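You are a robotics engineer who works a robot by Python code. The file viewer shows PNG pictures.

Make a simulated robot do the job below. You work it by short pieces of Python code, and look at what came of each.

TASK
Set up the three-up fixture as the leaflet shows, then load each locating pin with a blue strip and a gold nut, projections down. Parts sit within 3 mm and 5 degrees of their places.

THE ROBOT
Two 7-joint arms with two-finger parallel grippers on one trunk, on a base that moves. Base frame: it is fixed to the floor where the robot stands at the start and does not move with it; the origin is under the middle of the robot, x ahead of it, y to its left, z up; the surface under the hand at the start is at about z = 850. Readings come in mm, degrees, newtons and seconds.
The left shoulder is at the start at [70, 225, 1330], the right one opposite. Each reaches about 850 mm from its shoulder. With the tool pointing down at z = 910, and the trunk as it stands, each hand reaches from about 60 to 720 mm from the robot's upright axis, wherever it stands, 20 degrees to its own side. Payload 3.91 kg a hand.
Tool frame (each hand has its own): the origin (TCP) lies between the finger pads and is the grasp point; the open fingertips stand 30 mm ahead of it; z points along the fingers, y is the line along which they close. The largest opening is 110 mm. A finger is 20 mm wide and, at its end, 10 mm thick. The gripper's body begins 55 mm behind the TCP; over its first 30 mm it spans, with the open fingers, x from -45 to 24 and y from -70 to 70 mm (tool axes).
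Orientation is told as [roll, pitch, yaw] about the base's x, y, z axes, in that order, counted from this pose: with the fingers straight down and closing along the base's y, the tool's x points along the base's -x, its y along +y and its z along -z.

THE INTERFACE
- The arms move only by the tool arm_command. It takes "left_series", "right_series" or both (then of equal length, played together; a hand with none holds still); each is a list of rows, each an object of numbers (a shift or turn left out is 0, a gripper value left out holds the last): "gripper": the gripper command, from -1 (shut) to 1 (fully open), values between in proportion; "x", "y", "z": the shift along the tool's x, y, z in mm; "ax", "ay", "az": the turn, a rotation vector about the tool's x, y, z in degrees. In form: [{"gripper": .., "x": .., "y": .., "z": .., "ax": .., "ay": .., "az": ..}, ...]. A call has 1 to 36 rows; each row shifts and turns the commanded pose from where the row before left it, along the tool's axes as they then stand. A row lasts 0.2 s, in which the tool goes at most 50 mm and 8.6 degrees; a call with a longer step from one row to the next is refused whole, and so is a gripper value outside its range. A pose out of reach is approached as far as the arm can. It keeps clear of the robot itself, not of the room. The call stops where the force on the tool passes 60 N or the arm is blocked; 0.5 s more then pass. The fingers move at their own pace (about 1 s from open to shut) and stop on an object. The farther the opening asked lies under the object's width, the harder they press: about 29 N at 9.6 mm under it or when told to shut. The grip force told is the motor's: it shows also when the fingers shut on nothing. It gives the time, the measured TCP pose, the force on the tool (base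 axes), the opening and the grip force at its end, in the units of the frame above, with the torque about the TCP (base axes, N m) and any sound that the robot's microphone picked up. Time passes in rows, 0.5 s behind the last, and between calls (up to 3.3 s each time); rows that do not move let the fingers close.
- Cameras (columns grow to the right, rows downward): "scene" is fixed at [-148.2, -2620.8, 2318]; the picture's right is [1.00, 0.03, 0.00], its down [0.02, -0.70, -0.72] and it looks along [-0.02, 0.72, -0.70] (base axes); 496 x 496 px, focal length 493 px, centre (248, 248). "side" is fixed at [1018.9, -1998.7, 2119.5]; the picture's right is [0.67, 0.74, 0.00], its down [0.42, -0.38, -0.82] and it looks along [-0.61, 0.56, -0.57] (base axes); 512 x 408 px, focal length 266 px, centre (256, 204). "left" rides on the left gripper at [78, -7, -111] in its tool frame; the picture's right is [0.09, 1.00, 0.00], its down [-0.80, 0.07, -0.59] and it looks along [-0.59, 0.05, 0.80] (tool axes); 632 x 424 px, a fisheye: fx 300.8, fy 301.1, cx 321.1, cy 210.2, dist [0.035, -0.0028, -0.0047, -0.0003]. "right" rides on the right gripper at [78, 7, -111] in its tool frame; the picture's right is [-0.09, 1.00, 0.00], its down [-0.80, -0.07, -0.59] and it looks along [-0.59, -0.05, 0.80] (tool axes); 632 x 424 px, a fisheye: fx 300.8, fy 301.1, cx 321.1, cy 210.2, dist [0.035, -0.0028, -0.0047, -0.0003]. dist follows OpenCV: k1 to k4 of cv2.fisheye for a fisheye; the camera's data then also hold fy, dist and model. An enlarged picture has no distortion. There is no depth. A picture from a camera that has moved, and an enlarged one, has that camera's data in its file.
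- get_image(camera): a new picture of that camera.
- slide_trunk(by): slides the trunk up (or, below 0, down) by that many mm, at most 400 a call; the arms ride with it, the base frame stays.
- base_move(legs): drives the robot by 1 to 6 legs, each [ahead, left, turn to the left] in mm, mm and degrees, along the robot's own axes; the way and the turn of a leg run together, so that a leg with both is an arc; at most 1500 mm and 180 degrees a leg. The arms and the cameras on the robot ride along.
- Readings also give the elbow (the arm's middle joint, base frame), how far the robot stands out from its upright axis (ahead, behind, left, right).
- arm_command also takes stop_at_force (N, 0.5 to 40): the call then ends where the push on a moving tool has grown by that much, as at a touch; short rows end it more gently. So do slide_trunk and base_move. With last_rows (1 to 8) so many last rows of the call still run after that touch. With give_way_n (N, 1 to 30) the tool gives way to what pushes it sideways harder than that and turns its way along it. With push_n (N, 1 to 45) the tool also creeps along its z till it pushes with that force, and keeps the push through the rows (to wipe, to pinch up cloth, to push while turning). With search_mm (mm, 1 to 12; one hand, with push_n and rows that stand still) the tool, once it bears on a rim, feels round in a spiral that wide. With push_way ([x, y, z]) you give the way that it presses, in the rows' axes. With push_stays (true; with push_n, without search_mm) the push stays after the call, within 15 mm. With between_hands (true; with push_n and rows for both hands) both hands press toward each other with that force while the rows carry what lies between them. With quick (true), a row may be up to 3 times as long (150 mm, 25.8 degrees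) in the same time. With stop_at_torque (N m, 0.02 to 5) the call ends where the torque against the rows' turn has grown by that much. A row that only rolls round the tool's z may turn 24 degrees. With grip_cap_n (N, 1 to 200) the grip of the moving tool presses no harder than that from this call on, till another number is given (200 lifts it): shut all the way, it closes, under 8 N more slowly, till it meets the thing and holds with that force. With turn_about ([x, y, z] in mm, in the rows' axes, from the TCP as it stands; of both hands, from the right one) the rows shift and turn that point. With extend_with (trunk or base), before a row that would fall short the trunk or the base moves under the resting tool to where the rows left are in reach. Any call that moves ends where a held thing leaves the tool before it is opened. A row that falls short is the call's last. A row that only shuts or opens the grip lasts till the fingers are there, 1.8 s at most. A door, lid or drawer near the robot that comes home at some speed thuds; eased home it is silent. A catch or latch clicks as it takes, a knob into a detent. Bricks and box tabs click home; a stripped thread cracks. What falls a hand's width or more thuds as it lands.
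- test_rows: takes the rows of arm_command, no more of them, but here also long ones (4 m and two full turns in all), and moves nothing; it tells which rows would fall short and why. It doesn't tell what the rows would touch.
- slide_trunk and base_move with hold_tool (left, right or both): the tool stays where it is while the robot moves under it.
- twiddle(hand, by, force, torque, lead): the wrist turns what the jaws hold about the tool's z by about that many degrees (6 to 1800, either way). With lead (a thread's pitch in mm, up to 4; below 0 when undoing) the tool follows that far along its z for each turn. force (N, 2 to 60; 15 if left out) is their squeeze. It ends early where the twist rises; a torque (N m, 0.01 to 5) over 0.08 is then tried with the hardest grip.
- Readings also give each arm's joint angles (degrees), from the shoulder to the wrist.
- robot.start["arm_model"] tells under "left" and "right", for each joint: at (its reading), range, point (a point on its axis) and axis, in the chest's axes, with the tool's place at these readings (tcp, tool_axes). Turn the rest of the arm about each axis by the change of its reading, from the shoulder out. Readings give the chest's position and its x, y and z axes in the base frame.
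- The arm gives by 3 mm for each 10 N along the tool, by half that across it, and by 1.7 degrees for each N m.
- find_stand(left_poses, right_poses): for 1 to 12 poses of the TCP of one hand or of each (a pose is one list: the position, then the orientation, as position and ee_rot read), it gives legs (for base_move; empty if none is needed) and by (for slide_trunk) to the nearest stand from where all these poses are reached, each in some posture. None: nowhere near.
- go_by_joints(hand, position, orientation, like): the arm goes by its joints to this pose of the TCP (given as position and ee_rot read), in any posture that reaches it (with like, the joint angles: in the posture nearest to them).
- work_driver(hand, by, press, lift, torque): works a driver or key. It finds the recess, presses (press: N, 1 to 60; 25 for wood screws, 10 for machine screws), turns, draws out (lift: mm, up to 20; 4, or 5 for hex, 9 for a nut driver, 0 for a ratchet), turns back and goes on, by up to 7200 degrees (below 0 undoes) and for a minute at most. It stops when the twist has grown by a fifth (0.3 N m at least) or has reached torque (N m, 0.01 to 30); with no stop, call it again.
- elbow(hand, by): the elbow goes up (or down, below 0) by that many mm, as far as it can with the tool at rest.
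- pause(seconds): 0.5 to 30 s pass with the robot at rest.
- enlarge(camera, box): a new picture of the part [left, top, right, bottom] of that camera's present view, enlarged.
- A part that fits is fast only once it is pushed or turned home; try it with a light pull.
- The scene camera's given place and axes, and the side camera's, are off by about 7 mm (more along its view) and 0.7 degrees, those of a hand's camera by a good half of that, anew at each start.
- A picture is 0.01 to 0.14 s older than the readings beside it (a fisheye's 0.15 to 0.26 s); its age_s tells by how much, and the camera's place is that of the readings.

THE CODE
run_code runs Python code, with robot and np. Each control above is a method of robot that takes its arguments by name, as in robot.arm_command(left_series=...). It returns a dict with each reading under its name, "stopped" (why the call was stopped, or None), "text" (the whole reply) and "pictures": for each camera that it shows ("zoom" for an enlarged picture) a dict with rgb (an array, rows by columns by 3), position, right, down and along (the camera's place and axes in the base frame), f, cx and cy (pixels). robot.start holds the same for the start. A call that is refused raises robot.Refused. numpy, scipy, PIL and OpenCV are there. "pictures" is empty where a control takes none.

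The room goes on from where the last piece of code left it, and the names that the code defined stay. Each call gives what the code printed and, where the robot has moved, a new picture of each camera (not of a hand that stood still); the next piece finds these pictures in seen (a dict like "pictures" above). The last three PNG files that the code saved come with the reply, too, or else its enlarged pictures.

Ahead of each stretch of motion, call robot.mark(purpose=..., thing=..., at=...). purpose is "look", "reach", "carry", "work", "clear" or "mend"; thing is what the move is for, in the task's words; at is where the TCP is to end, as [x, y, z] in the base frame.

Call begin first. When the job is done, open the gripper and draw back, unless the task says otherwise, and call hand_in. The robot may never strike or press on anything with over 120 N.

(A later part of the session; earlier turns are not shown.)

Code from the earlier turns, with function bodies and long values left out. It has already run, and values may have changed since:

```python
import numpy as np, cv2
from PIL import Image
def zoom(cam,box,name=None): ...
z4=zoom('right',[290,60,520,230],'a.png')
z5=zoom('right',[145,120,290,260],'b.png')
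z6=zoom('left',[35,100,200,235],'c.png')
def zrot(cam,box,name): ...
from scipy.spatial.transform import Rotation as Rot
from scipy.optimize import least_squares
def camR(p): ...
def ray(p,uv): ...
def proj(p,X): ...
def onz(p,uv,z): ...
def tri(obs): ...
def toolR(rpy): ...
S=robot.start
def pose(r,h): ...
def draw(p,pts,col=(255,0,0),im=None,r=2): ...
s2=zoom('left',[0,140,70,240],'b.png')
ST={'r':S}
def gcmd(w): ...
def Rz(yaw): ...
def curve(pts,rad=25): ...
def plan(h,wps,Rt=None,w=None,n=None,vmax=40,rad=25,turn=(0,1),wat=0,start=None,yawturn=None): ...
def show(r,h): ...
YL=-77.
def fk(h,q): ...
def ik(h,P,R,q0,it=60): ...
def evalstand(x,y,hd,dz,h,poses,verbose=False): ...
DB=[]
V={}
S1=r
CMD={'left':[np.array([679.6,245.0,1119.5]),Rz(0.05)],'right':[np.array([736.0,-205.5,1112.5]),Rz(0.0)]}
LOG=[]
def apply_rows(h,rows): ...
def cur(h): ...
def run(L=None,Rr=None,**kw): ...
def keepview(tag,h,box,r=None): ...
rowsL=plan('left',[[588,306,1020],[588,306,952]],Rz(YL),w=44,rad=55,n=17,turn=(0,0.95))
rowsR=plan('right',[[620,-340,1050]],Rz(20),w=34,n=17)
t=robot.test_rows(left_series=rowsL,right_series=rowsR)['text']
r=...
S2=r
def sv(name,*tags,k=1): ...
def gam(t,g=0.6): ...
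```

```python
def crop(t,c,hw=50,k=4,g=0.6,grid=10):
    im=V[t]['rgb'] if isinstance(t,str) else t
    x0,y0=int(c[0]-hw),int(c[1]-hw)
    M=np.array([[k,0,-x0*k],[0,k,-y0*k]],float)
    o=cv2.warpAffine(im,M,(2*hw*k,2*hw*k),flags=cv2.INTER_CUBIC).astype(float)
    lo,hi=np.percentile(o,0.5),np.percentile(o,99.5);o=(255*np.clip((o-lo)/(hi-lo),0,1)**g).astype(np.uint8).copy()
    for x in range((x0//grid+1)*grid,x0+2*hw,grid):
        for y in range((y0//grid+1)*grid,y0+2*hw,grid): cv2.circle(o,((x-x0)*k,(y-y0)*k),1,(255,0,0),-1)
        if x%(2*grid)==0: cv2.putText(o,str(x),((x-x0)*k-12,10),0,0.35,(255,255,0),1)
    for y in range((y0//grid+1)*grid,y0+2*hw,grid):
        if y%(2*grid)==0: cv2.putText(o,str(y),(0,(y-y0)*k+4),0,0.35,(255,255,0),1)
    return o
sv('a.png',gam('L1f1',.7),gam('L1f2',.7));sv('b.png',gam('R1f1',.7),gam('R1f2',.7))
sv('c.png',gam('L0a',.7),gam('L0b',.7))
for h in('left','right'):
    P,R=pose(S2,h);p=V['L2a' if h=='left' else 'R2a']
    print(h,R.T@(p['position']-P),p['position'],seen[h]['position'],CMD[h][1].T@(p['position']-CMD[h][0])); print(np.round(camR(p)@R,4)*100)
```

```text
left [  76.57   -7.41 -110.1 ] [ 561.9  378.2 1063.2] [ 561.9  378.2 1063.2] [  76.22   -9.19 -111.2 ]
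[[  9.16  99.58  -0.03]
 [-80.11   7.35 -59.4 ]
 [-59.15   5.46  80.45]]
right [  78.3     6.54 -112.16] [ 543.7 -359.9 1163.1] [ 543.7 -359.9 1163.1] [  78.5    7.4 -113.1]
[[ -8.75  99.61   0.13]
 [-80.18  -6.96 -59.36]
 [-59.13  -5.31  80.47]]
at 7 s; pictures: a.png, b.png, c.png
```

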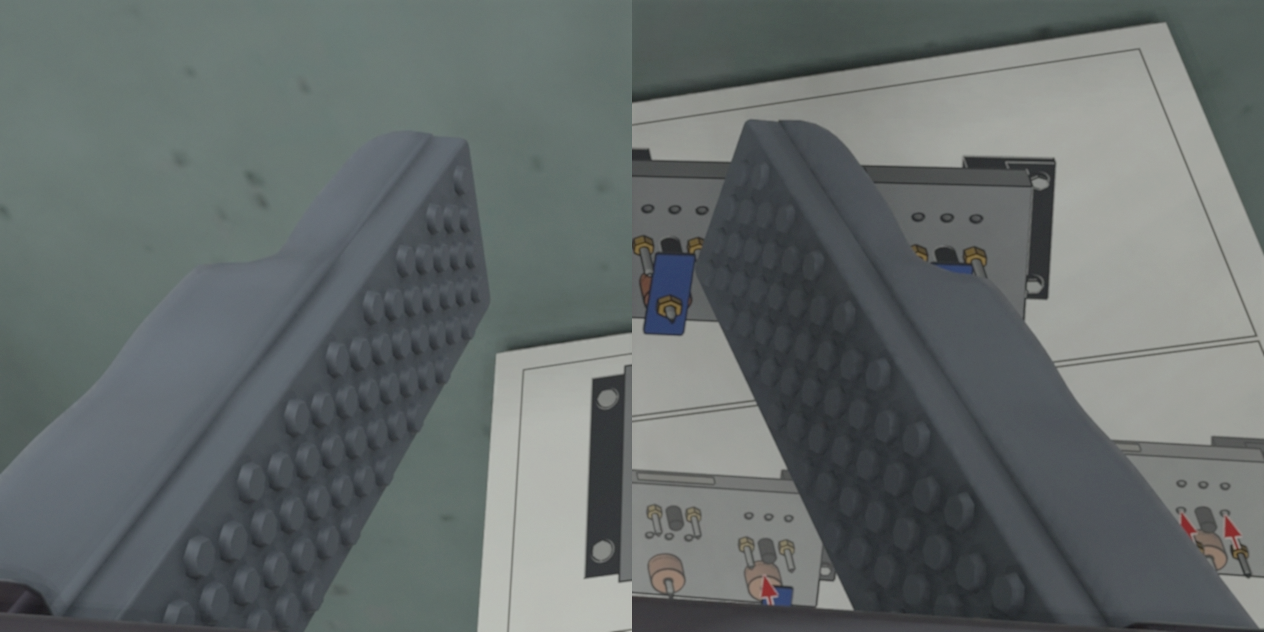

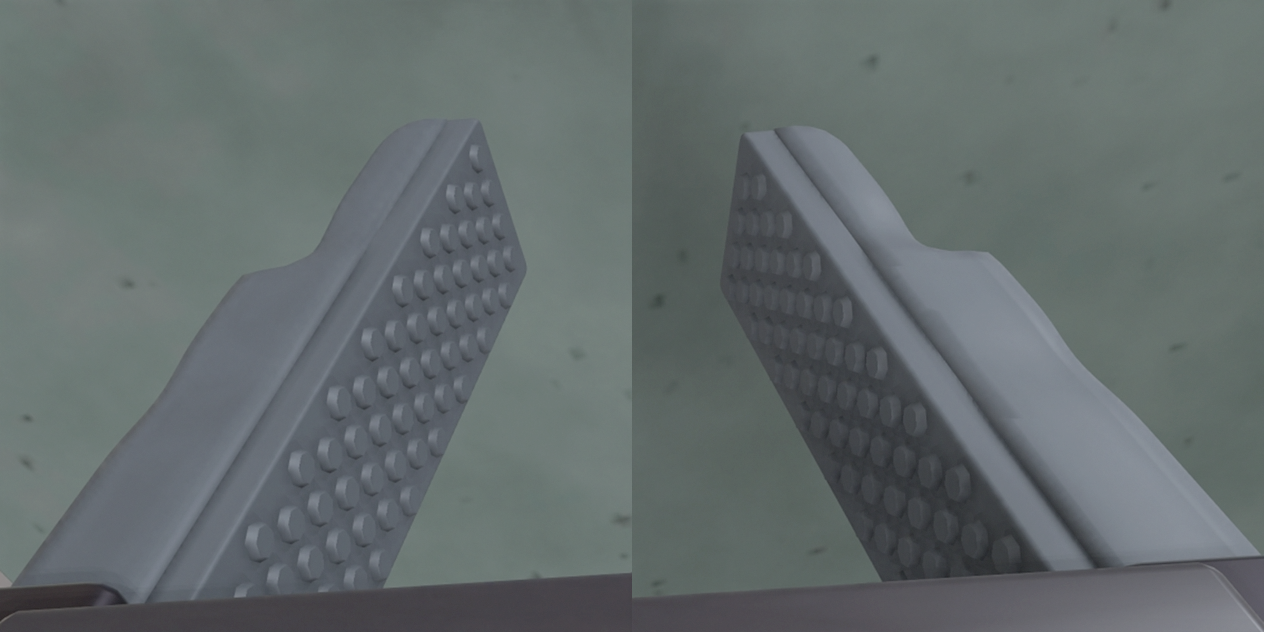

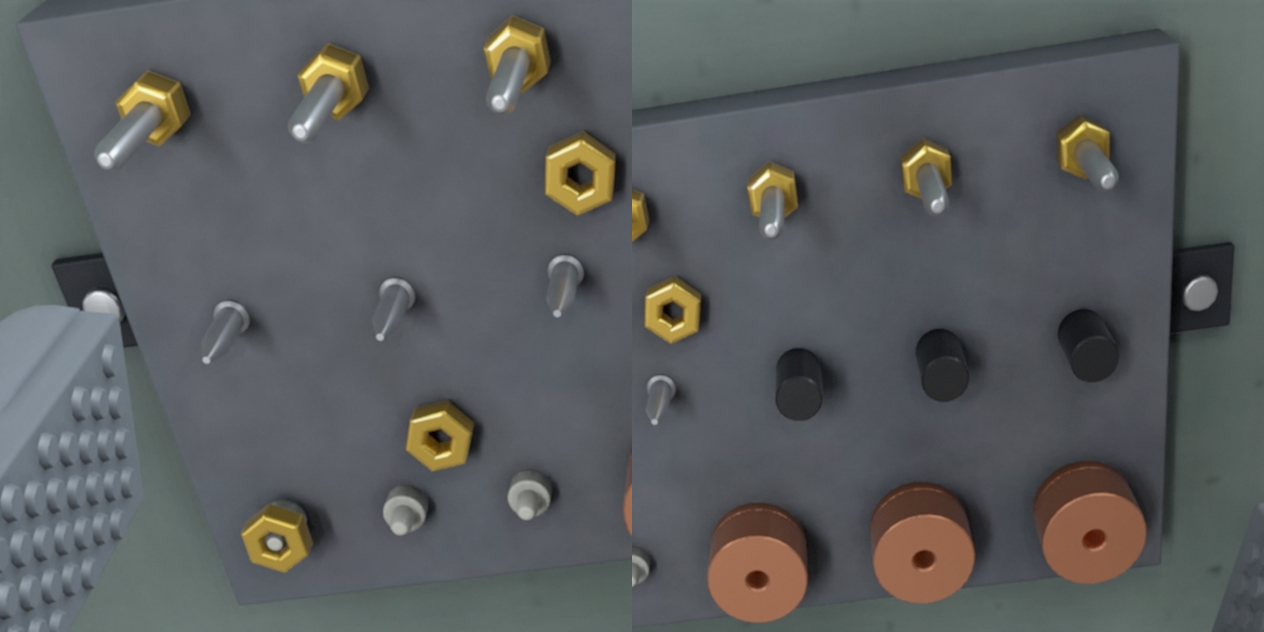

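```python
V['z4']=dict(z4,h='right');V['z6']=dict(z6,h='left');V['z5']=dict(z5,h='right');V['s2']=dict(s2,h='left')
STOP={}  # stop name -> hand, measured pose, camera reading, command
def addstop(name,h,r,view,cmd=None):
    P,R=pose(r,h);STOP[name]=dict(h=h,P=P,R=R,C=np.array(V[view]['position']),CR=camR(V[view]),cmd=cmd)
addstop('L0','left',S,'L0a');addstop('L1','left',S1,'L1a');addstop('L2','left',S2,'L2a',cur('left'))
addstop('R0','right',S,'R0a');addstop('R1','right',S1,'R1a');addstop('R2','right',S2,'R2a',cur('right'))
OBS=[]
def ob(stop,view,d):
    for k,uv in d.items(): OBS.append((stop,view,k,np.array(uv,float)))
ob('L0','L0a',dict(G1=(105,159),G2=(300,131),G3=(500,102),P1=(206,359),P2=(380,337),P3=(557,313),NA=(580,177),NB=(438,441),S1=(274,544),S2=(400,529),S3=(527,515),K1=(22,23),K2=(241,605)))
ob('L0','L0b',dict(G4=(139,230),G5=(305,206),G6=(476,181),P3=(23,421),B1=(167,398),B2=(313,379),B3=(463,360),E1=(125,580),E2=(292,560),E3=(462,539)))
ob('L2','L2a',dict(E1=(314,168),S3=(294,375),S2=(281,524),NB=(176,429)))
ob('L2','L2b',dict(G4=(100,126),G3=(173,355),G2=(229,529),P3=(480,339),NA=(378,250),B1=(459,119)))
ob('L2','L2c',dict(G5=(134,281),G4=(223,552),B2=(505,304),B1=(532,547)))
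ob('L2','L2d',dict(E2=(312,206),E1=(284,524)))
ob('R0','R0c',dict(S1=(133,455),P1=(188,359),P2=(284,331),P3=(385,304),E1=(376,402),E2=(497,371),S2=(200,437),S3=(268,418),G1=(252,252),G2=(364,218),G3=(482,182),G4=(607,145),NB=(231,392),NA=(388,240),K2=(66,493),K1=(127,215),B1=(483,272),B2=(592,241)))
# fixture holes: h<station 0=right><row a=bore,b,c><col 0..2>
ob('R0','z4',dict(h0c0=(111,376),h0c1=(141.5,367),h0c2=(173,358),h1c0=(264,330),h1c1=(297.5,321),h1c2=(332,311),h2c0=(432,281),h2c1=(468,270),h2c2=(505,259),h0b0=(126,424),h0b1=(155,416),h0b2=(185,407.5),h1b0=(273,383),h2b0=(432,338),h2b1=(467,328),h2b2=(502,318),h0a=(170,465),h2a=(465,386),F1=(38,340),F2=(108,526),F3=(582,171),F4=(555,414)))
ob('L0','z6',dict(h0c0=(157,349),h0c1=(183,346),h0c2=(208,342),h1c0=(284,331),h1c1=(311,328),h1c2=(338,324),h2c0=(417,313),h2c1=(444,309),h2c2=(472,304),h0b0=(199,394),h0b1=(224,391),h0b2=(249,388),h1b0=(321,378),h1b1=(347,375),h1b2=(373,371),h2b0=(447,361),h2b1=(474,357),h2b2=(501,354),h0a=(265,437),h1a=(383,422),F1=(63,307),F2=(240,484),F3=(499,243)))
ob('R2','R2a',dict(h0c0=(139,316),h0c1=(168,317),h0c2=(197,318),h1c0=(280,320),h1c1=(309,321),h1c2=(338,322),h2c0=(420,324),h2c1=(449,325),h2c2=(478,325.5),h0b0=(117,364),h0b1=(144,365),h0b2=(171,365.5),h1b0=(249,368),h1b1=(277,368.5),h1b2=(304,369),h2b0=(380,371),h2b1=(408,372),h2b2=(435,372.5),h0a=(120,412),h1a=(245,415.5),h2a=(368,418.5),F1=(106,260),F2=(31,451),F3=(580,274),F4=(402,459),K2=(462,450)))
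FOBS=[('left','L1f1',110.2,-1,1,(467,139),'c'),('left','L1f1',110.2,-1,-1,(490,303),'c'),('left','L1f1',110.2,-1,1,(120,615),'e'),('left','L1f1',110.2,-1,-1,(303,630),'e'),
('left','L1f2',110.2,1,1,(115,120),'c'),('left','L1f2',110.2,1,-1,(62,270),'c'),('left','L1f2',110.2,1,1,(430,615),'e'),('left','L1f2',110.2,1,-1,(216,605),'e'),
('left','L2a',43.7,-1,1,(132,184),'c'),('left','L2a',43.7,-1,-1,(130,352),'c'),('left','L2a',43.7,1,1,(517,217),'c'),('left','L2a',43.7,1,-1,(492,362),'c'),
('right','R1f1',110.1,-1,1,(480,120),'c'),('right','R1f1',110.1,-1,-1,(528,269),'c'),('right','R1f1',110.1,-1,1,(200,595),'e'),('right','R1f1',110.1,-1,-1,(384,588),'e'),
('right','R1f2',110.1,1,1,(110,134),'c'),('right','R1f2',110.1,1,-1,(88,287),'c'),('right','R1f2',110.1,1,1,(418,568),'e'),('right','R1f2',110.1,1,-1,(248,582),'e'),
('right','R2f',34.0,-1,1,(149,146),'c'),('right','R2f',34.0,1,1,(437,123),'c')]
def orth(M): u,_,vt=np.linalg.svd(M);return u@vt
NOM={}
for h in('left','right'):
    ss=[s for s in STOP.values() if s['h']==h];NOM[h]=(np.array([78,-7 if h=='left' else 7,-111.]),orth(sum(s['CR']@s['R'] for s in ss)))
def rv(a): return Rot.from_rotvec(np.radians(a)).as_matrix()
def pin(v,c): return np.array([v['f']*c[0]/c[2]+v['cx'],v['f']*c[1]/c[2]+v['cy']])
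def BA(usef=True,verbose=True):
    global HE,PT,SP,FG
    stops=list(STOP);names=sorted({o[2] for o in OBS if len({q[0] for q in OBS if q[2]==o[2]})>1})
    X0=[tri([(V[o[1]],o[3]) for o in OBS if o[2]==n])[0] for n in names]
    x0=np.r_[np.zeros(12),1.,10.,30.,np.zeros(6*len(stops)),np.ravel(X0)];i0=15;i1=15+6*len(stops)
    use=[o for o in OBS if o[2] in names]
    def unpack(x):
        HE={h:(NOM[h][0]+x[6*i:6*i+3],NOM[h][1]@rv(x[6*i+3:6*i+6])) for i,h in enumerate(('left','right'))}
        SP={s:(STOP[s]['P']+x[i0+6*i:i0+6*i+3],rv(x[i0+6*i+3:i0+6*i+6])@STOP[s]['R']) for i,s in enumerate(stops)}
        return HE,SP,dict(zip(names,x[i1:].reshape(-1,3)))
    def res(x,parts=False):
        HE,SP,PT=unpack(x);r1=[];r2=[];r3=[]
        for s,v,n,uv in use:
            P,R=SP[s];c,Rc=HE[STOP[s]['h']];r1.append(pin(V[v],Rc@(R.T@(PT[n]-P)-c))-uv)
        for h,v,w,sy,sx,uv,kind in FOBS:
            c,Rc=HE[h];f=lambda z:pin(V[v],Rc@(np.array([sx*x[13],sy*(w/2+x[12]),z])-c))
            if kind=='c': r2.append(f(x[14])-uv)
            else:
                a,b=f(30),f(0);d=(b-a)/np.linalg.norm(b-a);r2.append(np.array([d[0]*(uv[1]-a[1])-d[1]*(uv[0]-a[0]),0]))
        for i in(0,1): r3+=[x[6*i:6*i+3]/3,x[6*i+3:6*i+6]/0.4]
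        for i,s in enumerate(stops):
            st=STOP[s];P,R=SP[s];c,Rc=NOM[st['h']]
            r3+=[(P-st['P'])/0.9,x[i0+6*i+3:i0+6*i+6]/0.12,(P+R@c-st['C'])/0.9,np.degrees(Rot.from_matrix((Rc@R.T).T@orth(st['CR'])).as_rotvec())/0.12]
        r3.append([(x[14]-30)/1.0])
        if parts: return np.array(r1),np.array(r2)
        return np.r_[np.ravel(r1)/0.8,np.ravel(r2)/(2.0 if usef else 1e3),np.concatenate(r3)]
    sol=least_squares(res,x0,loss='soft_l1',f_scale=2,x_scale=1.0,max_nfev=25);x=sol.x
    HE,SP,PT=unpack(x);FG=x[12:15];r1,r2=res(x,True)
    sd=np.sqrt(np.diag(np.linalg.pinv(sol.jac.T@sol.jac)))
    if verbose:
        print('rms',r1.std(),r2.std(),'HE',x[:12],'\n sd',sd[:15],'finger',FG)
        for i,s in enumerate(stops):print(s,SP[s][0],x[i0+6*i:i0+6*i+6],None if STOP[s]['cmd'] is None else SP[s][0]-STOP[s]['cmd'][0])
        print('big',[(o[1],o[2],e.round(1)) for o,e in zip(use,r1) if np.abs(e).max()>2]); print('finger res',r2.round(1).tolist())
BA(False);BA(True)
for n in PT:print(n,PT[n])
```

```text
rms 0.4602117286037255 11.85995462059955 HE [-0.88  0.69  1.76 -0.17  0.19  0.06  3.99 -0.86 -1.81  0.08  0.07  0.19] 
 sd [ 1.29  1.15  2.4   0.16  0.19  0.2   2.11  1.87  2.4   0.16  0.22  0.2  22.21 26.78  1.  ] finger [ 1.57 10.48 30.  ]
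L0 [ 462.81  303.17 1119.97] [-0.09  0.17  0.27 -0.04  0.01  0.01] None
L1 [ 680.41  245.29 1119.37] [ 1.11 -0.21 -0.43 -0.03 -0.01 -0.07] None
L2 [585.91 304.33 952.34] [ 0.21 -0.57 -0.86  0.02 -0.06  0.06] [-2.09 -1.67  0.34]
R0 [ 520.19 -147.57 1113.1 ] [-0.31  0.53  0.4  -0.    0.02  0.04] None
R1 [ 735.63 -204.61 1113.42] [ 0.13 -0.21  1.62  0.05  0.03 -0.02] None
R2 [ 619.54 -339.5  1051.36] [ 0.14  0.1   0.56 -0.04 -0.04 -0.02] [-0.46  0.5   1.37]
big []
finger res [[-0.4, 4.7], [1.4, 16.4], [1.7, 0.0], [11.1, 0.0], [9.4, 4.6], [6.2, 16.6], [2.6, 0.0], [2.0, 0.0], [-2.2, 3.9], [-0.5, -11.0], [9.6, 4.6], [4.4, 7.9], [-17.1, 22.7], [-11.7, 34.7], [-4.0, 0.0], [4.1, 0.0], [-0.5, 21.6], [-1.6, 32.8], [-23.9, 0.0], [-19.2, 0.0], [-12.1, 19.1], [-2.6, 18.9]]
rms 0.470750336384922 3.8432890709408056 HE [-2.05  1.17  2.86 -0.18  0.13  0.08  1.45 -1.85 -2.8   0.03 -0.07  0.2 ] 
 sd [0.34 0.29 1.26 0.08 0.12 0.09 0.37 0.26 1.26 0.08 0.14 0.08 0.16 0.08 1.18] finger [ 0.98  9.84 31.36]
L0 [ 463.15  302.95 1120.19] [ 0.25 -0.05  0.49 -0.15 -0.02  0.01] None
L1 [ 680.1   245.33 1119.44] [ 0.8  -0.17 -0.36 -0.03 -0.01 -0.07] None
L2 [586.63 305.12 952.52] [ 0.93  0.22 -0.68  0.03 -0.08  0.08] [-1.37 -0.88  0.52]
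R0 [ 520.11 -147.2  1112.39] [-0.39  0.9  -0.31 -0.04  0.04  0.08] None
R1 [ 735.6  -204.58 1112.79] [ 0.1  -0.18  0.99  0.05  0.03 -0.02] None
R2 [ 619.23 -339.89 1050.79] [-0.17 -0.29 -0.01 -0.1  -0.02 -0.02] [-0.77  0.11  0.79]
big [('L0a', 'S3', array([-2. , -0.6]))]
finger res [[0.8, 0.4], [1.0, 2.6], [-1.8, 0.0], [1.0, 0.0], [0.2, -0.1], [0.9, 3.2], [-5.1, 0.0], [3.5, 0.0], [-1.0, 0.3], [0.6, -23.0], [1.1, 0.3], [-1.8, -4.4], [0.0, -1.1], [0.9, 2.7], [-2.5, 0.0], [0.6, 0.0], [0.5, 0.0], [0.8, 2.7], [-2.6, 0.0], [2.6, 0.0], [1.1, -1.0], [-0.2, -0.5]]
B1 [526.74 312.08 890.55]
B2 [517.42 351.16 890.33]
E1 [585.46 305.15 890.94]
E2 [573.91 354.18 890.87]
F1 [ 580.34 -173.75  887.78]
F2 [ 711.25 -142.51  887.29]
F3 [519.02  88.53 886.85]
F4 [649.12 118.71 888.16]
G1 [505.77 183.34 907.63]
G2 [496.6  222.48 907.42]
G3 [487.4  261.54 907.47]
G4 [478.3  300.47 907.62]
G5 [468.84 339.49 907.75]
K1 [492.52 155.54 868.11]
K2 [638.37 189.82 868.33]
NA [511.64 275.77 876.14]
NB [579.63 244.21 876.06]
P1 [554.74 194.89 893.3 ]
P2 [545.58 234.03 893.35]
P3 [536.27 273.06 893.41]
S1 [609.4  203.73 882.41]
S2 [601.86 235.09 882.76]
S3 [594.6  266.17 882.84]
h0a [ 665.92 -102.79  888.26]
h0b0 [ 634.96 -127.99  888.36]
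h0b1 [ 631.21 -111.06  888.2 ]
h0b2 [627.27 -94.04 888.04]
h0c0 [ 603.9  -135.35  888.28]
h0c1 [ 600.07 -118.33  888.23]
h0c2 [ 595.98 -101.43  888.47]
h1a [646.38 -19.78 887.99]
h1b0 [615.81 -45.36 888.05]
h1b1 [611.65 -28.08 888.1 ]
h1b2 [607.5  -11.08 887.81]
h1c0 [584.37 -52.87 887.97]
h1c1 [580.64 -35.75 888.13]
h1c2 [576.61 -18.59 888.18]
h2a [627.18  62.88 887.59]
h2b0 [596.26  37.05 887.73]
h2b1 [592.06  54.36 887.84]
h2b2 [588.08  71.39 887.8 ]
h2c0 [565.13  30.11 887.8 ]
h2c1 [561.    46.83 888.05]
h2c2 [556.77  63.78 888.  ]
at 7 s; pictures: none, as the robot has not moved
```

```python
from scipy.ndimage import map_coordinates, gaussian_filter
FOBS=[f for f in FOBS if not(f[1]=='L2a' and f[4]==-1)]
BA(True,False);print(FG,HE['left'][0],HE['right'][0],SP['L2'][0])
def cal(v,P,R,h=None):
    v=V[v] if isinstance(v,str) else v;c,Rc=HE[h or v['h']];M=Rc@R.T
    o=dict(v);o.update(position=P+R@c,right=M[0],down=M[1],along=M[2]);return o
def samp(im,uv): return np.stack([map_coordinates(im[...,k],[uv[...,1],uv[...,0]],order=1,mode='nearest') for k in range(3)],-1)
def fitcirc(p,c,r,s=1.5,rs=0.6,a0=0,a1=360,fixr=False,g=0.6,sig=1.0):
    im=gaussian_filter((p['rgb']/255.)**g,(sig,sig,0));c=np.array(c,float);th=np.radians(np.linspace(a0,a1,72,endpoint=(a1-a0)<360));D=np.c_[np.cos(th),np.sin(th),0*th]
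    def grad(cc,rr):
        X=cc+D[:,None,:]*rr[None,:,None];e=0.12
        a=samp(im,proj(p,(X+e*D[:,None,:]).reshape(-1,3)));b=samp(im,proj(p,(X-e*D[:,None,:]).reshape(-1,3)))
        return np.linalg.norm(a-b,axis=-1).reshape(len(th),len(rr))
    best=(-1,);rr=r+np.arange(-rs,rs+1e-6,0.15) if rs>0 else np.array([r])
    for dx in np.arange(-s,s+1e-6,0.2):
        for dy in np.arange(-s,s+1e-6,0.2):
            G=np.sqrt(grad(c+[dx,dy,0],rr)).mean(0);k=G.argmax()
            if G[k]>best[0]:best=(G[k],c+[dx,dy,0],rr[k])
    _,c,r_=best
    if fixr:r_=r
    for it in range(2):
        rr=r_+np.arange(-0.4,0.401,0.025);G=grad(c,rr);k=G.argmax(1);ok=(k>0)&(k<len(rr)-1);wt=np.sqrt(np.minimum(G.max(1),np.median(G.max(1))))
        A=np.c_[D[:,:2],np.ones(len(th))*(0 if fixr else 1)];y=rr[k]-r_;w=wt*ok
        for j in range(5):
            x=np.linalg.lstsq(A*w[:,None],y*w,rcond=None)[0];e=A@x-y;w=wt*ok/np.sqrt(1+(e/0.08)**2)
        c=c+[x[0],x[1],0];r_+=x[2]
    return c,r_,float(np.median(np.abs(e)))
def ring(c,r,n=24): th=np.linspace(0,2*np.pi,n,endpoint=False);return np.array(c)+r*np.c_[np.cos(th),np.sin(th),0*th]
def dots(p,pts,im=None,col=(0,255,0)):
    im=gam(p['rgb'],.7).copy() if im is None else im
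    for uv in np.atleast_2d(proj(p,pts)):
        if np.all(np.abs(uv)<5000): cv2.circle(im,(int(round(uv[0]*16)),int(round(uv[1]*16))),18,col,-1,cv2.LINE_AA,4)
    return im
p=cal('L2a',*SP['L2']);c,r_,e=fitcirc(p,PT['E1'],13,rs=1.5);print(c,r_,e);c2,r2,e=fitcirc(p,PT['E1'],3.2,rs=.6);print(c2,r2,e)
im=dots(p,np.r_[ring(c,r_),ring(c2,r2),ring([c[0],c[1],868.2],r_)])
p=cal('L2b',*SP['L2']);c3,r3,e=fitcirc(p,PT['B1'],5,rs=1.0);print(c3,r3,e)
c4,r4,e=fitcirc(p,[*PT['P3'][:2],869],3.6,rs=.8);print(c4,r4,e)
im2=dots(p,np.r_[ring(c3,r3),ring([c3[0],c3[1],868.2],r3),ring(c4,r4),ring([*PT['G3'][:2],900],3),ring([*PT['G3'][:2],876],3),ring([*PT['G3'][:2],876],6.5),ring(PT['NA'],7)])
sv('a.png',im,im2)
```

```text
[ 1.04  9.77 30.27] [  76.02   -5.97 -109.61] [  79.6     4.96 -115.02] [586.15 304.84 952.9 ]
[584.87 304.92 893.17] 14.676166760443607 0.02717115701449907
[584.9  304.9  893.17] 3.7260983555214517 0.01718133564983946
[526.4  311.68 892.78] 6.044927817033483 0.02149367392888129
[535.22 271.27 869.  ] 4.0213457594600115 0.1187348209501874
at 7 s; pictures: a.png
```

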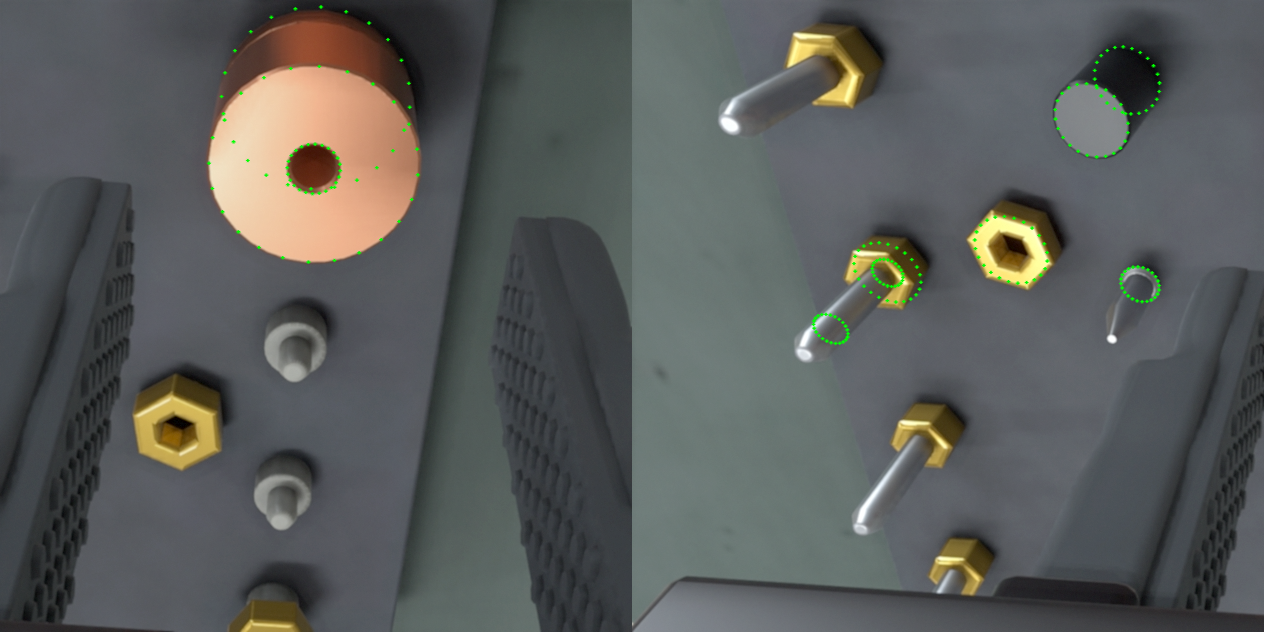

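```python
print({k:PT[k].round(1).tolist() for k in('K1','K2','E1','h0a','h1a','h2a','P1','G1','NA','S1')})
YL=-76.7
CMD['left']=[SP['L2'][0].copy(),SP['L2'][1].copy()]
E1=c.copy()
def hold(n=1,w=None): return [({'gripper':gcmd(w)} if w is not None else {'x':0.}) for _ in range(n)]
robot.mark(purpose='reach',thing='copper electrode',at=[E1[0],E1[1],905.7])
r=run(plan('left',[[E1[0],E1[1],905.7]],Rz(YL),n=6))
keepview('L3a','left',[250,100,390,240]);sv('a.png',gam('L3a'))
p=cal('L3a',*cur('left'));print(fitcirc(p,E1,14.68,s=2.4,rs=.4,a0=0,a1=360),fitcirc(p,E1,3.72,s=2.4,rs=.2))
```

```text
{'K1': [492.3, 155.6, 870.2], 'K2': [637.8, 190.0, 870.6], 'E1': [584.9, 305.1, 893.2], 'h0a': [665.8, -102.4, 889.9], 'h1a': [646.2, -19.4, 889.8], 'h2a': [626.6, 62.5, 890.2], 'P1': [554.4, 194.9, 895.4], 'G1': [505.5, 183.4, 909.7], 'NA': [511.3, 275.7, 878.4], 'S1': [608.9, 203.8, 884.6]}
left t 8.9 pos [585.9, 305.2, 905.3] rot [0.1, -0.2, -77.0] F [0.2, -0.6, 0.8] T [0.04, 0.01, 0.04] w 43.7 gf 0.0 stopped None
   | left joints allow a turn about the tool's z of: [220.0, -130.0]
   cmd [584.87 304.92 905.7 ] meas-cmd [ 1.03  0.28 -0.4 ]
(array([585.47, 305.47, 893.17]), np.float64(14.872948455537522), 0.04888150746818262) (array([585.59, 305.14, 893.17]), np.float64(3.744709327118735), 0.025647620484998884)
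at 9 s; pictures: scene, left, side, a.png
```

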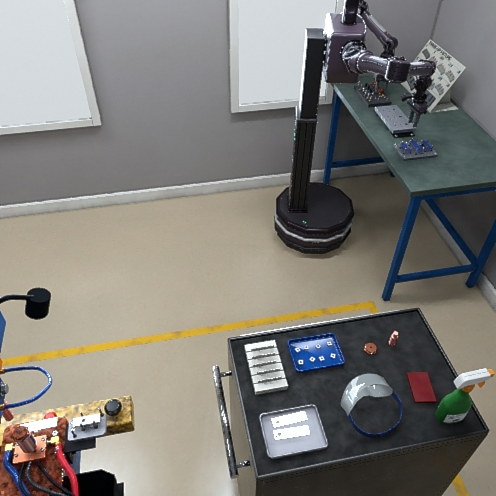

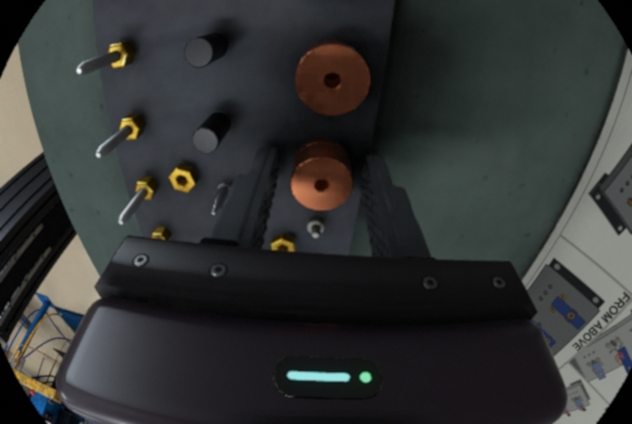

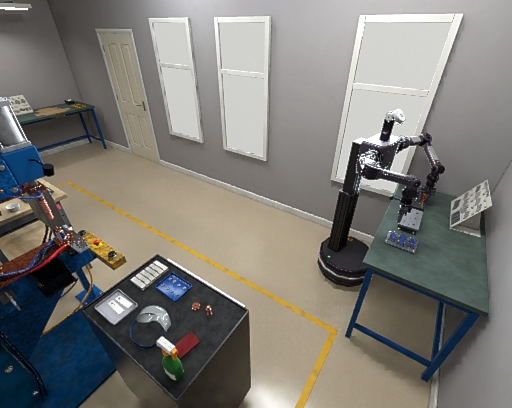

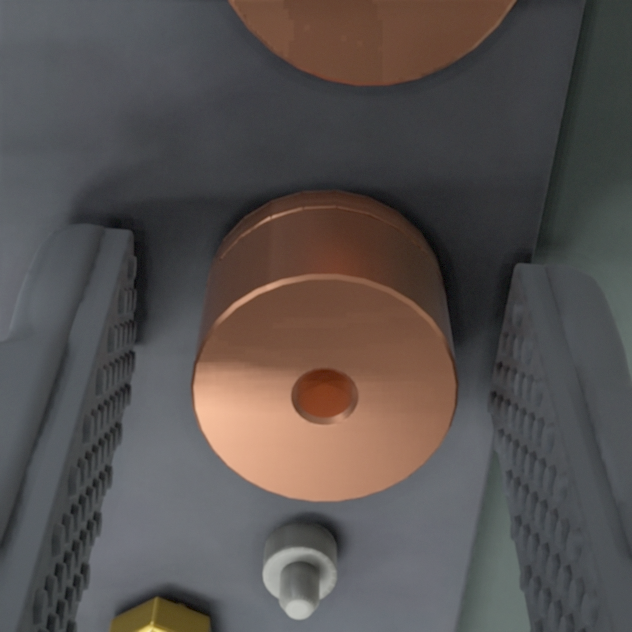

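```python
addstop('L3','left',r,'L3a',cur('left'))
keepview('L3b','left',[150,20,260,165]);keepview('L3c','left',[280,30,385,130]);keepview('L3d','left',[65,100,205,240])
def obcirc(stop,view,name,rad,P,R,s=1.6,rs=0.3,c0=None,**kw):
    p=cal(view,P,R);c,r_,e=fitcirc(p,PT[name] if c0 is None else c0,rad,s=s,rs=rs,**kw);ob(stop,view,{name:proj(p,c)});print(name,c-(PT[name] if c0 is None else c0),round(r_,2),round(e,3));return c
for vw,n,ra in[('L3a','E1',3.72),('L3c','E2',3.72),('L3b','B1',6.05),('L3b','B2',6.05)]: obcirc('L3',vw,n,ra,*cur('left'))
sv('a.png',gam('L3b'),gam('L3d'))
robot.mark(purpose='reach',thing='copper electrode',at=[585.5,305.1,905.7])
r=run(plan('left',[[585.5,305.1,905.7]],n=1)+hold(1,0))
r=robot.pause(seconds=0.5);show(r,'left')
```

```text
E1 [0.66 0.09 0.  ] 3.74 0.026
E2 [ 0.71 -0.37  0.  ] 3.53 0.082
B1 [ 0.77 -0.5   0.  ] 6.03 0.018
B2 [ 0.46 -0.43  0.  ] 6.06 0.022
left t 10.1 pos [586.3, 305.9, 906.4] rot [-0.2, 0.2, -76.8] F [-0.1, 0.3, 2.2] T [-0.01, 0.04, 0.01] w 29.5 gf 29.2 stopped None
   | left joints allow a turn about the tool's z of: [220.0, -130.0]
   cmd [585.5 305.1 905.7] meas-cmd [0.8 0.8 0.7]
left t 10.6 pos [586.3, 305.9, 906.4] rot [-0.2, 0.2, -76.9] F [-1.3, 0.3, 1.6] T [0.03, 0.05, -0.02] w 29.5 gf 29.0 stopped None
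at 11 s; pictures: scene, left, side, a.png
```

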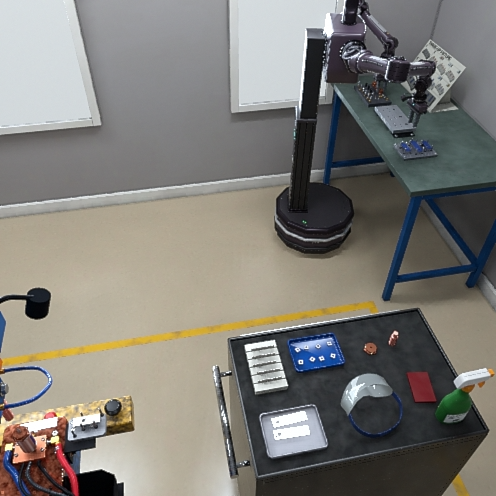

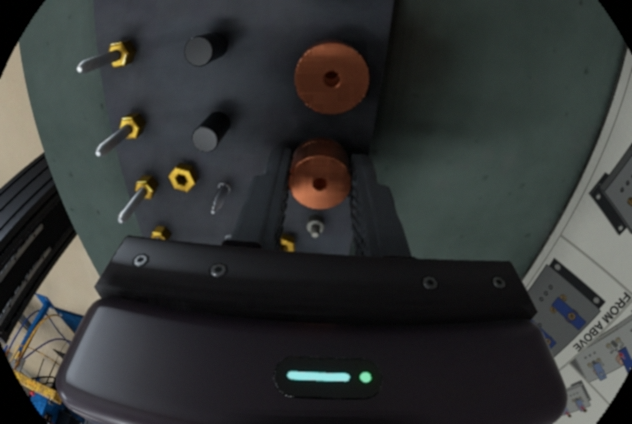

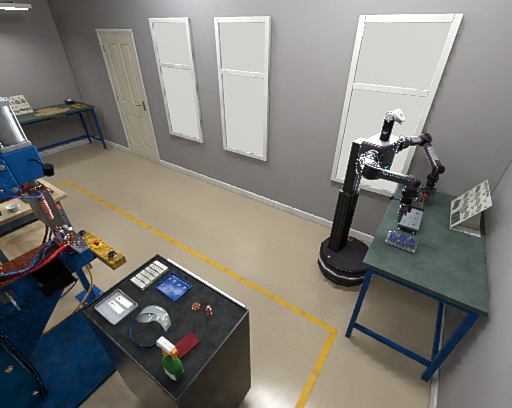

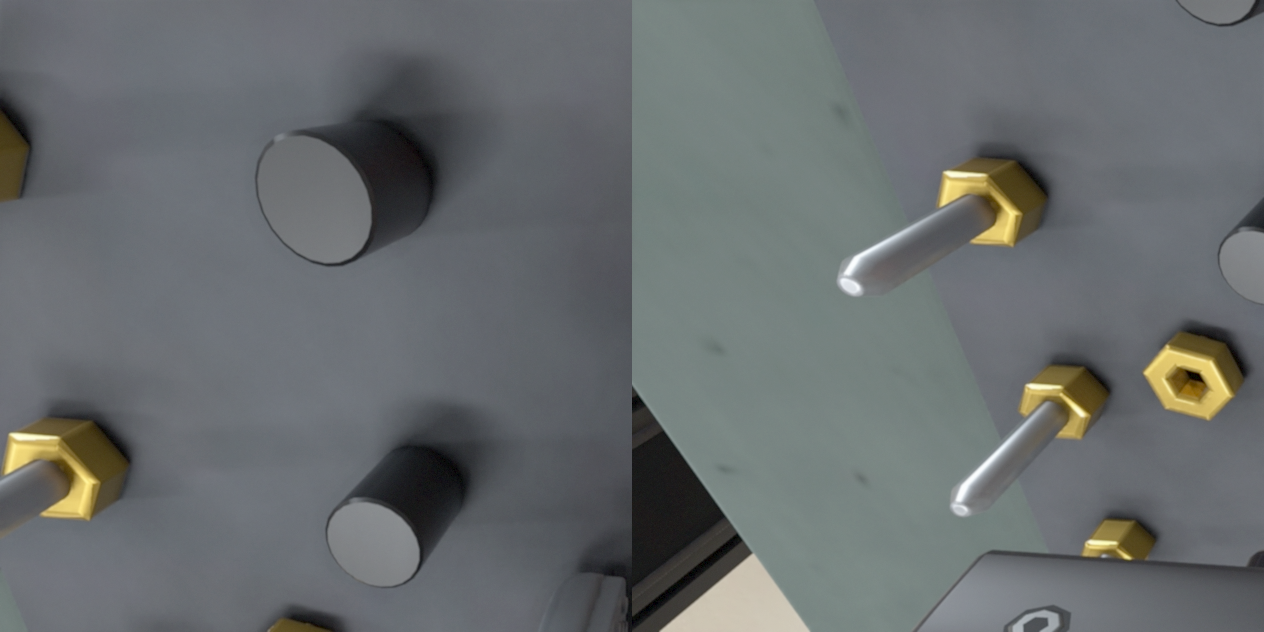

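```python
ob('L3','L3d',dict(G4=(219,286),G3=(329,509),NA=(557,381)))
keepview('L4a','left',[268,125,373,230]);addstop('L4','left',r,'L4a',cur('left'))
I3=np.eye(3);O3=np.zeros(3)
def flow(h,wps,Rt=None,w=None,s0=0,v0=7,s1=0,v1=7,vmax=42,acc=7,rad=30,wat=0.,turn=None,start=None):
    # rows along a rounded path; slow for the first s0 and the last s1 mm; turn=(from mm, to mm before the end)
    P,R=cur(h) if start is None else start
    C=curve([P]+list(wps),rad); s=np.r_[0,np.cumsum(np.linalg.norm(np.diff(C,axis=0),axis=1))];L=s[-1]
    rvv=np.zeros(3) if Rt is None else Rot.from_matrix(R.T@Rt).as_rotvec();ang=np.degrees(np.linalg.norm(rvv))
    g=np.linspace(0,L,600);ta,tb=(s0,L-s1) if turn is None else (turn[0],L-turn[1])
    if tb<=ta: ta,tb=0,L
    fr=np.clip((g-ta)/(tb-ta),0,1);fr=0.5*fr+0.5*(0.5-0.5*np.cos(np.pi*fr))
    v=np.full_like(g,vmax*1.);v[g<s0]=v0;v[g>L-s1]=v1
    Q=np.c_[[np.interp(g,s,C[:,k]) for k in range(3)]].T;ds=g[1]
    kk=np.r_[0,np.linalg.norm(np.diff(Q,2,axis=0),axis=1)/ds**2,0];kk=gaussian_filter(kk,max(1,4/ds));v=np.minimum(v,np.sqrt(1.6*acc/(kk+1e-6)))
    v=np.minimum(v,7.8/(np.gradient(fr,g)*ang+1e-9));v[0]=v[-1]=1.0
    for i in range(1,len(g)):v[i]=min(v[i],np.sqrt(v[i-1]**2+2*acc*ds))
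    for i in range(len(g)-2,-1,-1):v[i]=min(v[i],np.sqrt(v[i+1]**2+2*acc*ds))
    T=np.r_[0,np.cumsum(ds/(0.5*(v[1:]+v[:-1])))];n=int(np.ceil(T[-1]));rows=[];Pp,Rp=P,R
    for i in range(1,n+1):
        sg=np.interp(T[-1]*i/n,T,g);X=np.array([np.interp(sg,s,C[:,k]) for k in range(3)]);Rn=R@Rot.from_rotvec(rvv*np.interp(sg,g,fr)).as_matrix()
        d=Rp.T@(X-Pp);a=np.degrees(Rot.from_matrix(Rp.T@Rn).as_rotvec())
        row={k:round(float(x),4) for k,x in zip(('x','y','z','ax','ay','az'),np.r_[d,a])}
        if w is not None and sg>=wat: row['gripper']=gcmd(w)
        rows.append(row);Pp,Rp=X,Rn
    return rows
def up(p,z): return np.array([p[0],p[1],z],float)
def test(L=None,Rr=None):
    t=robot.test_rows(**({'left_series':L} if L else {}),**({'right_series':Rr} if Rr else {}))['text']
    assert 'every row is in reach' in t,t
# the held electrode in the tool frame
p=cal('L4a',*cur('left'));cE,rE,e=fitcirc(p,[585.5,305.1,893.2],3.74,s=1.2,rs=.2);print(cE,rE,e,fitcirc(p,cE,14.68,s=.6,rs=.4));print('in tool',cur('left')[1].T@(cE-cur('left')[0]))
T=PT['h0a']
rows=flow('left',[up(cur('left')[0],972),up(T,972),up(T,954)],s0=24,v0=7,rad=[35,25]);print(len(rows));test(rows)
robot.mark(purpose='carry',thing='copper electrode',at=list(up(T,925.3)))
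r=run(rows)
keepview('L5a','left',[250,90,390,230]);keepview('L5b','left',[130,60,290,240]);keepview('L5c','left',[150,0,400,120]);keepview('R5a','right',[470,140,540,215])
sv('a.png',gam('L5a'),gam('L5b'));sv('b.png',gam('L5c'),gam('R5a'))
```

```text
[585.22 305.85 893.2 ] 3.752490789730391 0.022204192236417418 (array([585.23, 305.82, 893.2 ]), np.float64(14.573904648608648), 0.024544588453613545)
in tool [ 0.79 -0.1  12.5 ]
21
left t 16.0 pos [667.5, -102.7, 954.8] rot [-0.1, 0.2, -76.8] F [0.2, 1.1, -1.3] T [0.02, 0.0, -0.02] w 29.5 gf 29.2 stopped None
   | left joints allow a turn about the tool's z of: [290.0, -80.0]
   cmd [ 665.8  -102.38  954.  ] meas-cmd [ 1.7  -0.32  0.8 ]
at 16 s; pictures: scene, left, side, a.png, b.png
```

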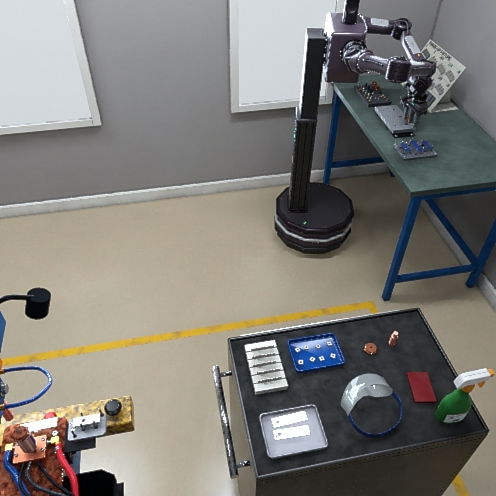

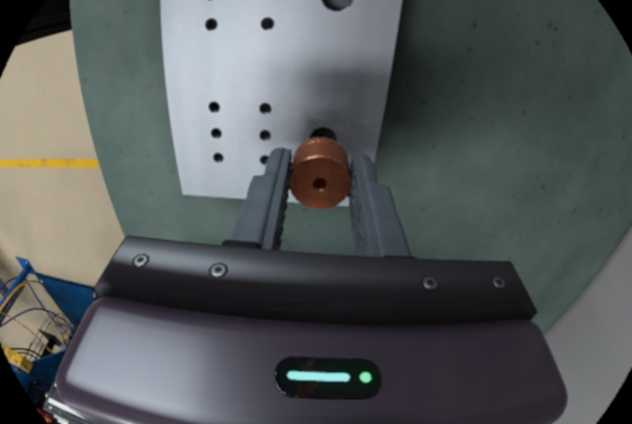

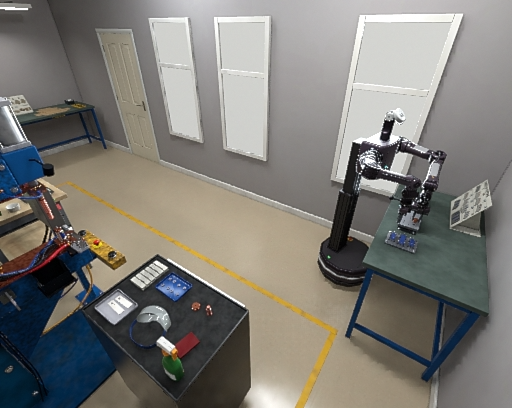

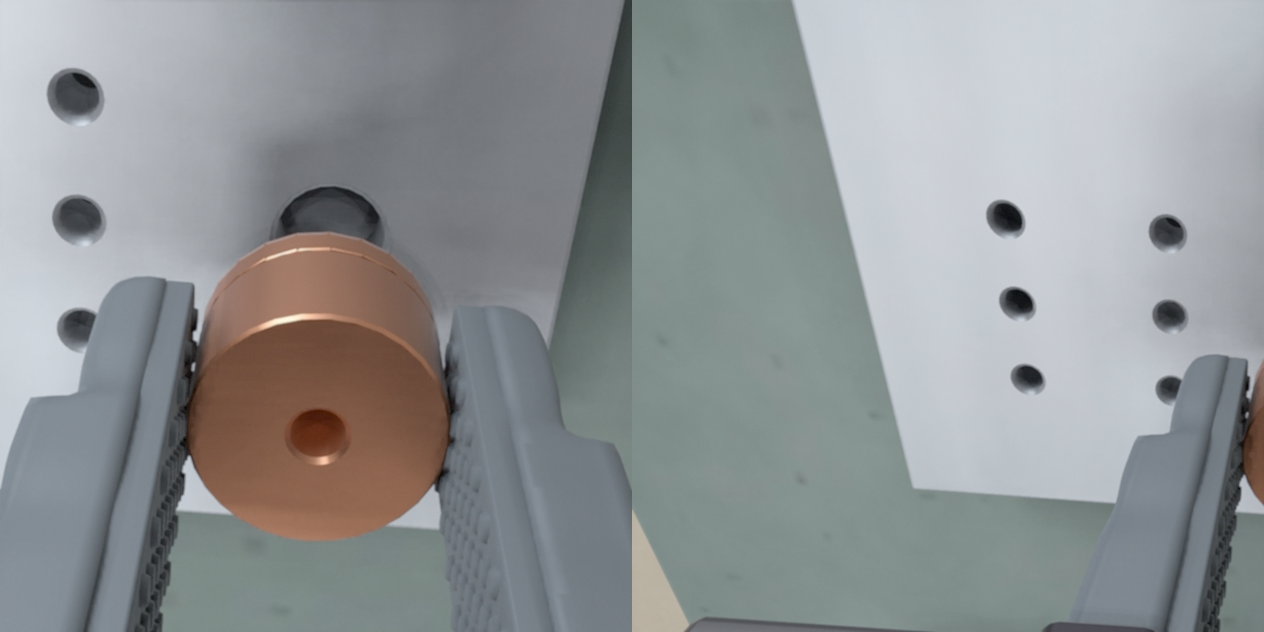

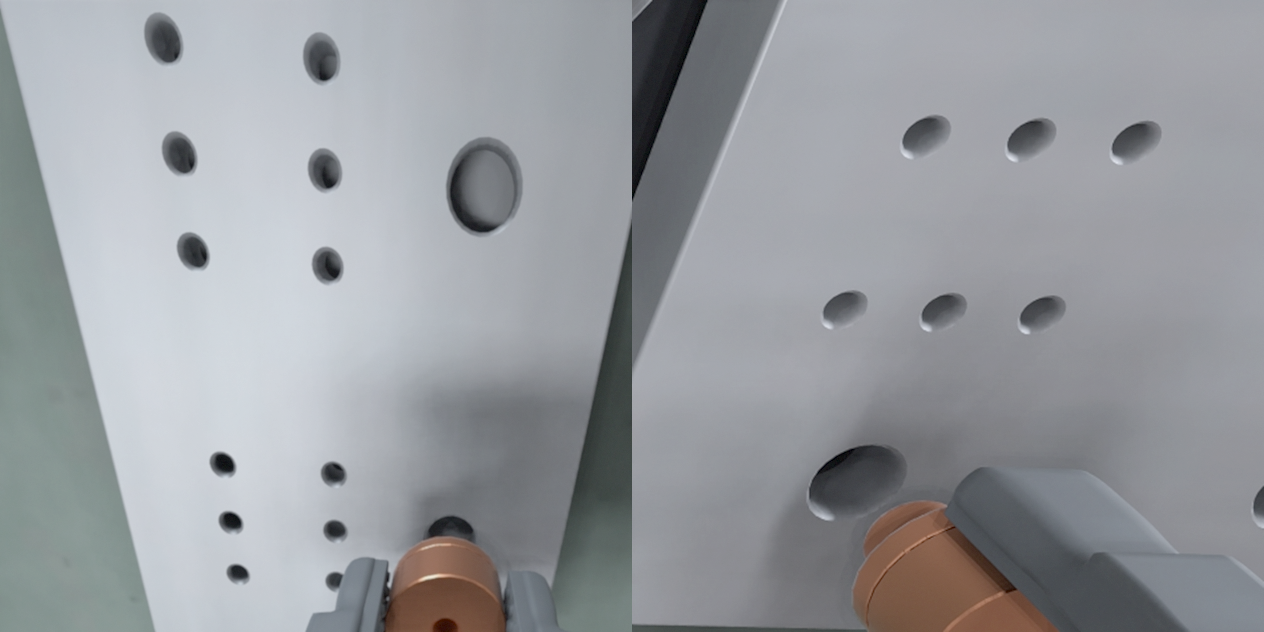

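```python
addstop('L5','left',r,'L5a',cur('left'))
P,R=cur('left');ims=[]
for vw,ns in[('L5b',['h0c0','h0c1','h0c2','h0b1','h0b2']),('L5c',['h1c0','h1c1','h1c2','h1b0','h1b1','h1b2','h1a'])]:
    p=cal(vw,P,R);pts=[]
    for n in ns:
        c=obcirc('L5',vw,n,8.8 if n[2]=='a' else 4.2,P,R,s=2.4,rs=0.3,c0=up(PT[n],890));pts.append(ring(c,8.8 if n[2]=='a' else 4.2,12))
    ims.append(dots(p,np.vstack(pts)))
sv('a.png',*ims)
```

```text
h0c0 [0.37 1.83 0.  ] 3.63 0.072
h0c1 [0.02 1.89 0.  ] 3.57 0.067
h0c2 [0.1  2.01 0.  ] 3.65 0.092
h0b1 [0.21 2.14 0.  ] 3.7 0.062
h0b2 [0.13 2.19 0.  ] 3.78 0.03
h1c0 [0.02 2.24 0.  ] 3.67 0.046
h1c1 [-0.34  2.19  0.  ] 3.68 0.056
h1c2 [-0.36  2.09  0.  ] 3.73 0.054
h1b0 [-0.14  2.24  0.  ] 3.74 0.039
h1b1 [-0.05  1.98  0.  ] 3.78 0.026
h1b2 [0.02 2.02 0.  ] 3.79 0.025
h1a [0.31 2.13 0.  ] 8.67 0.042
at 16 s; pictures: a.png
```

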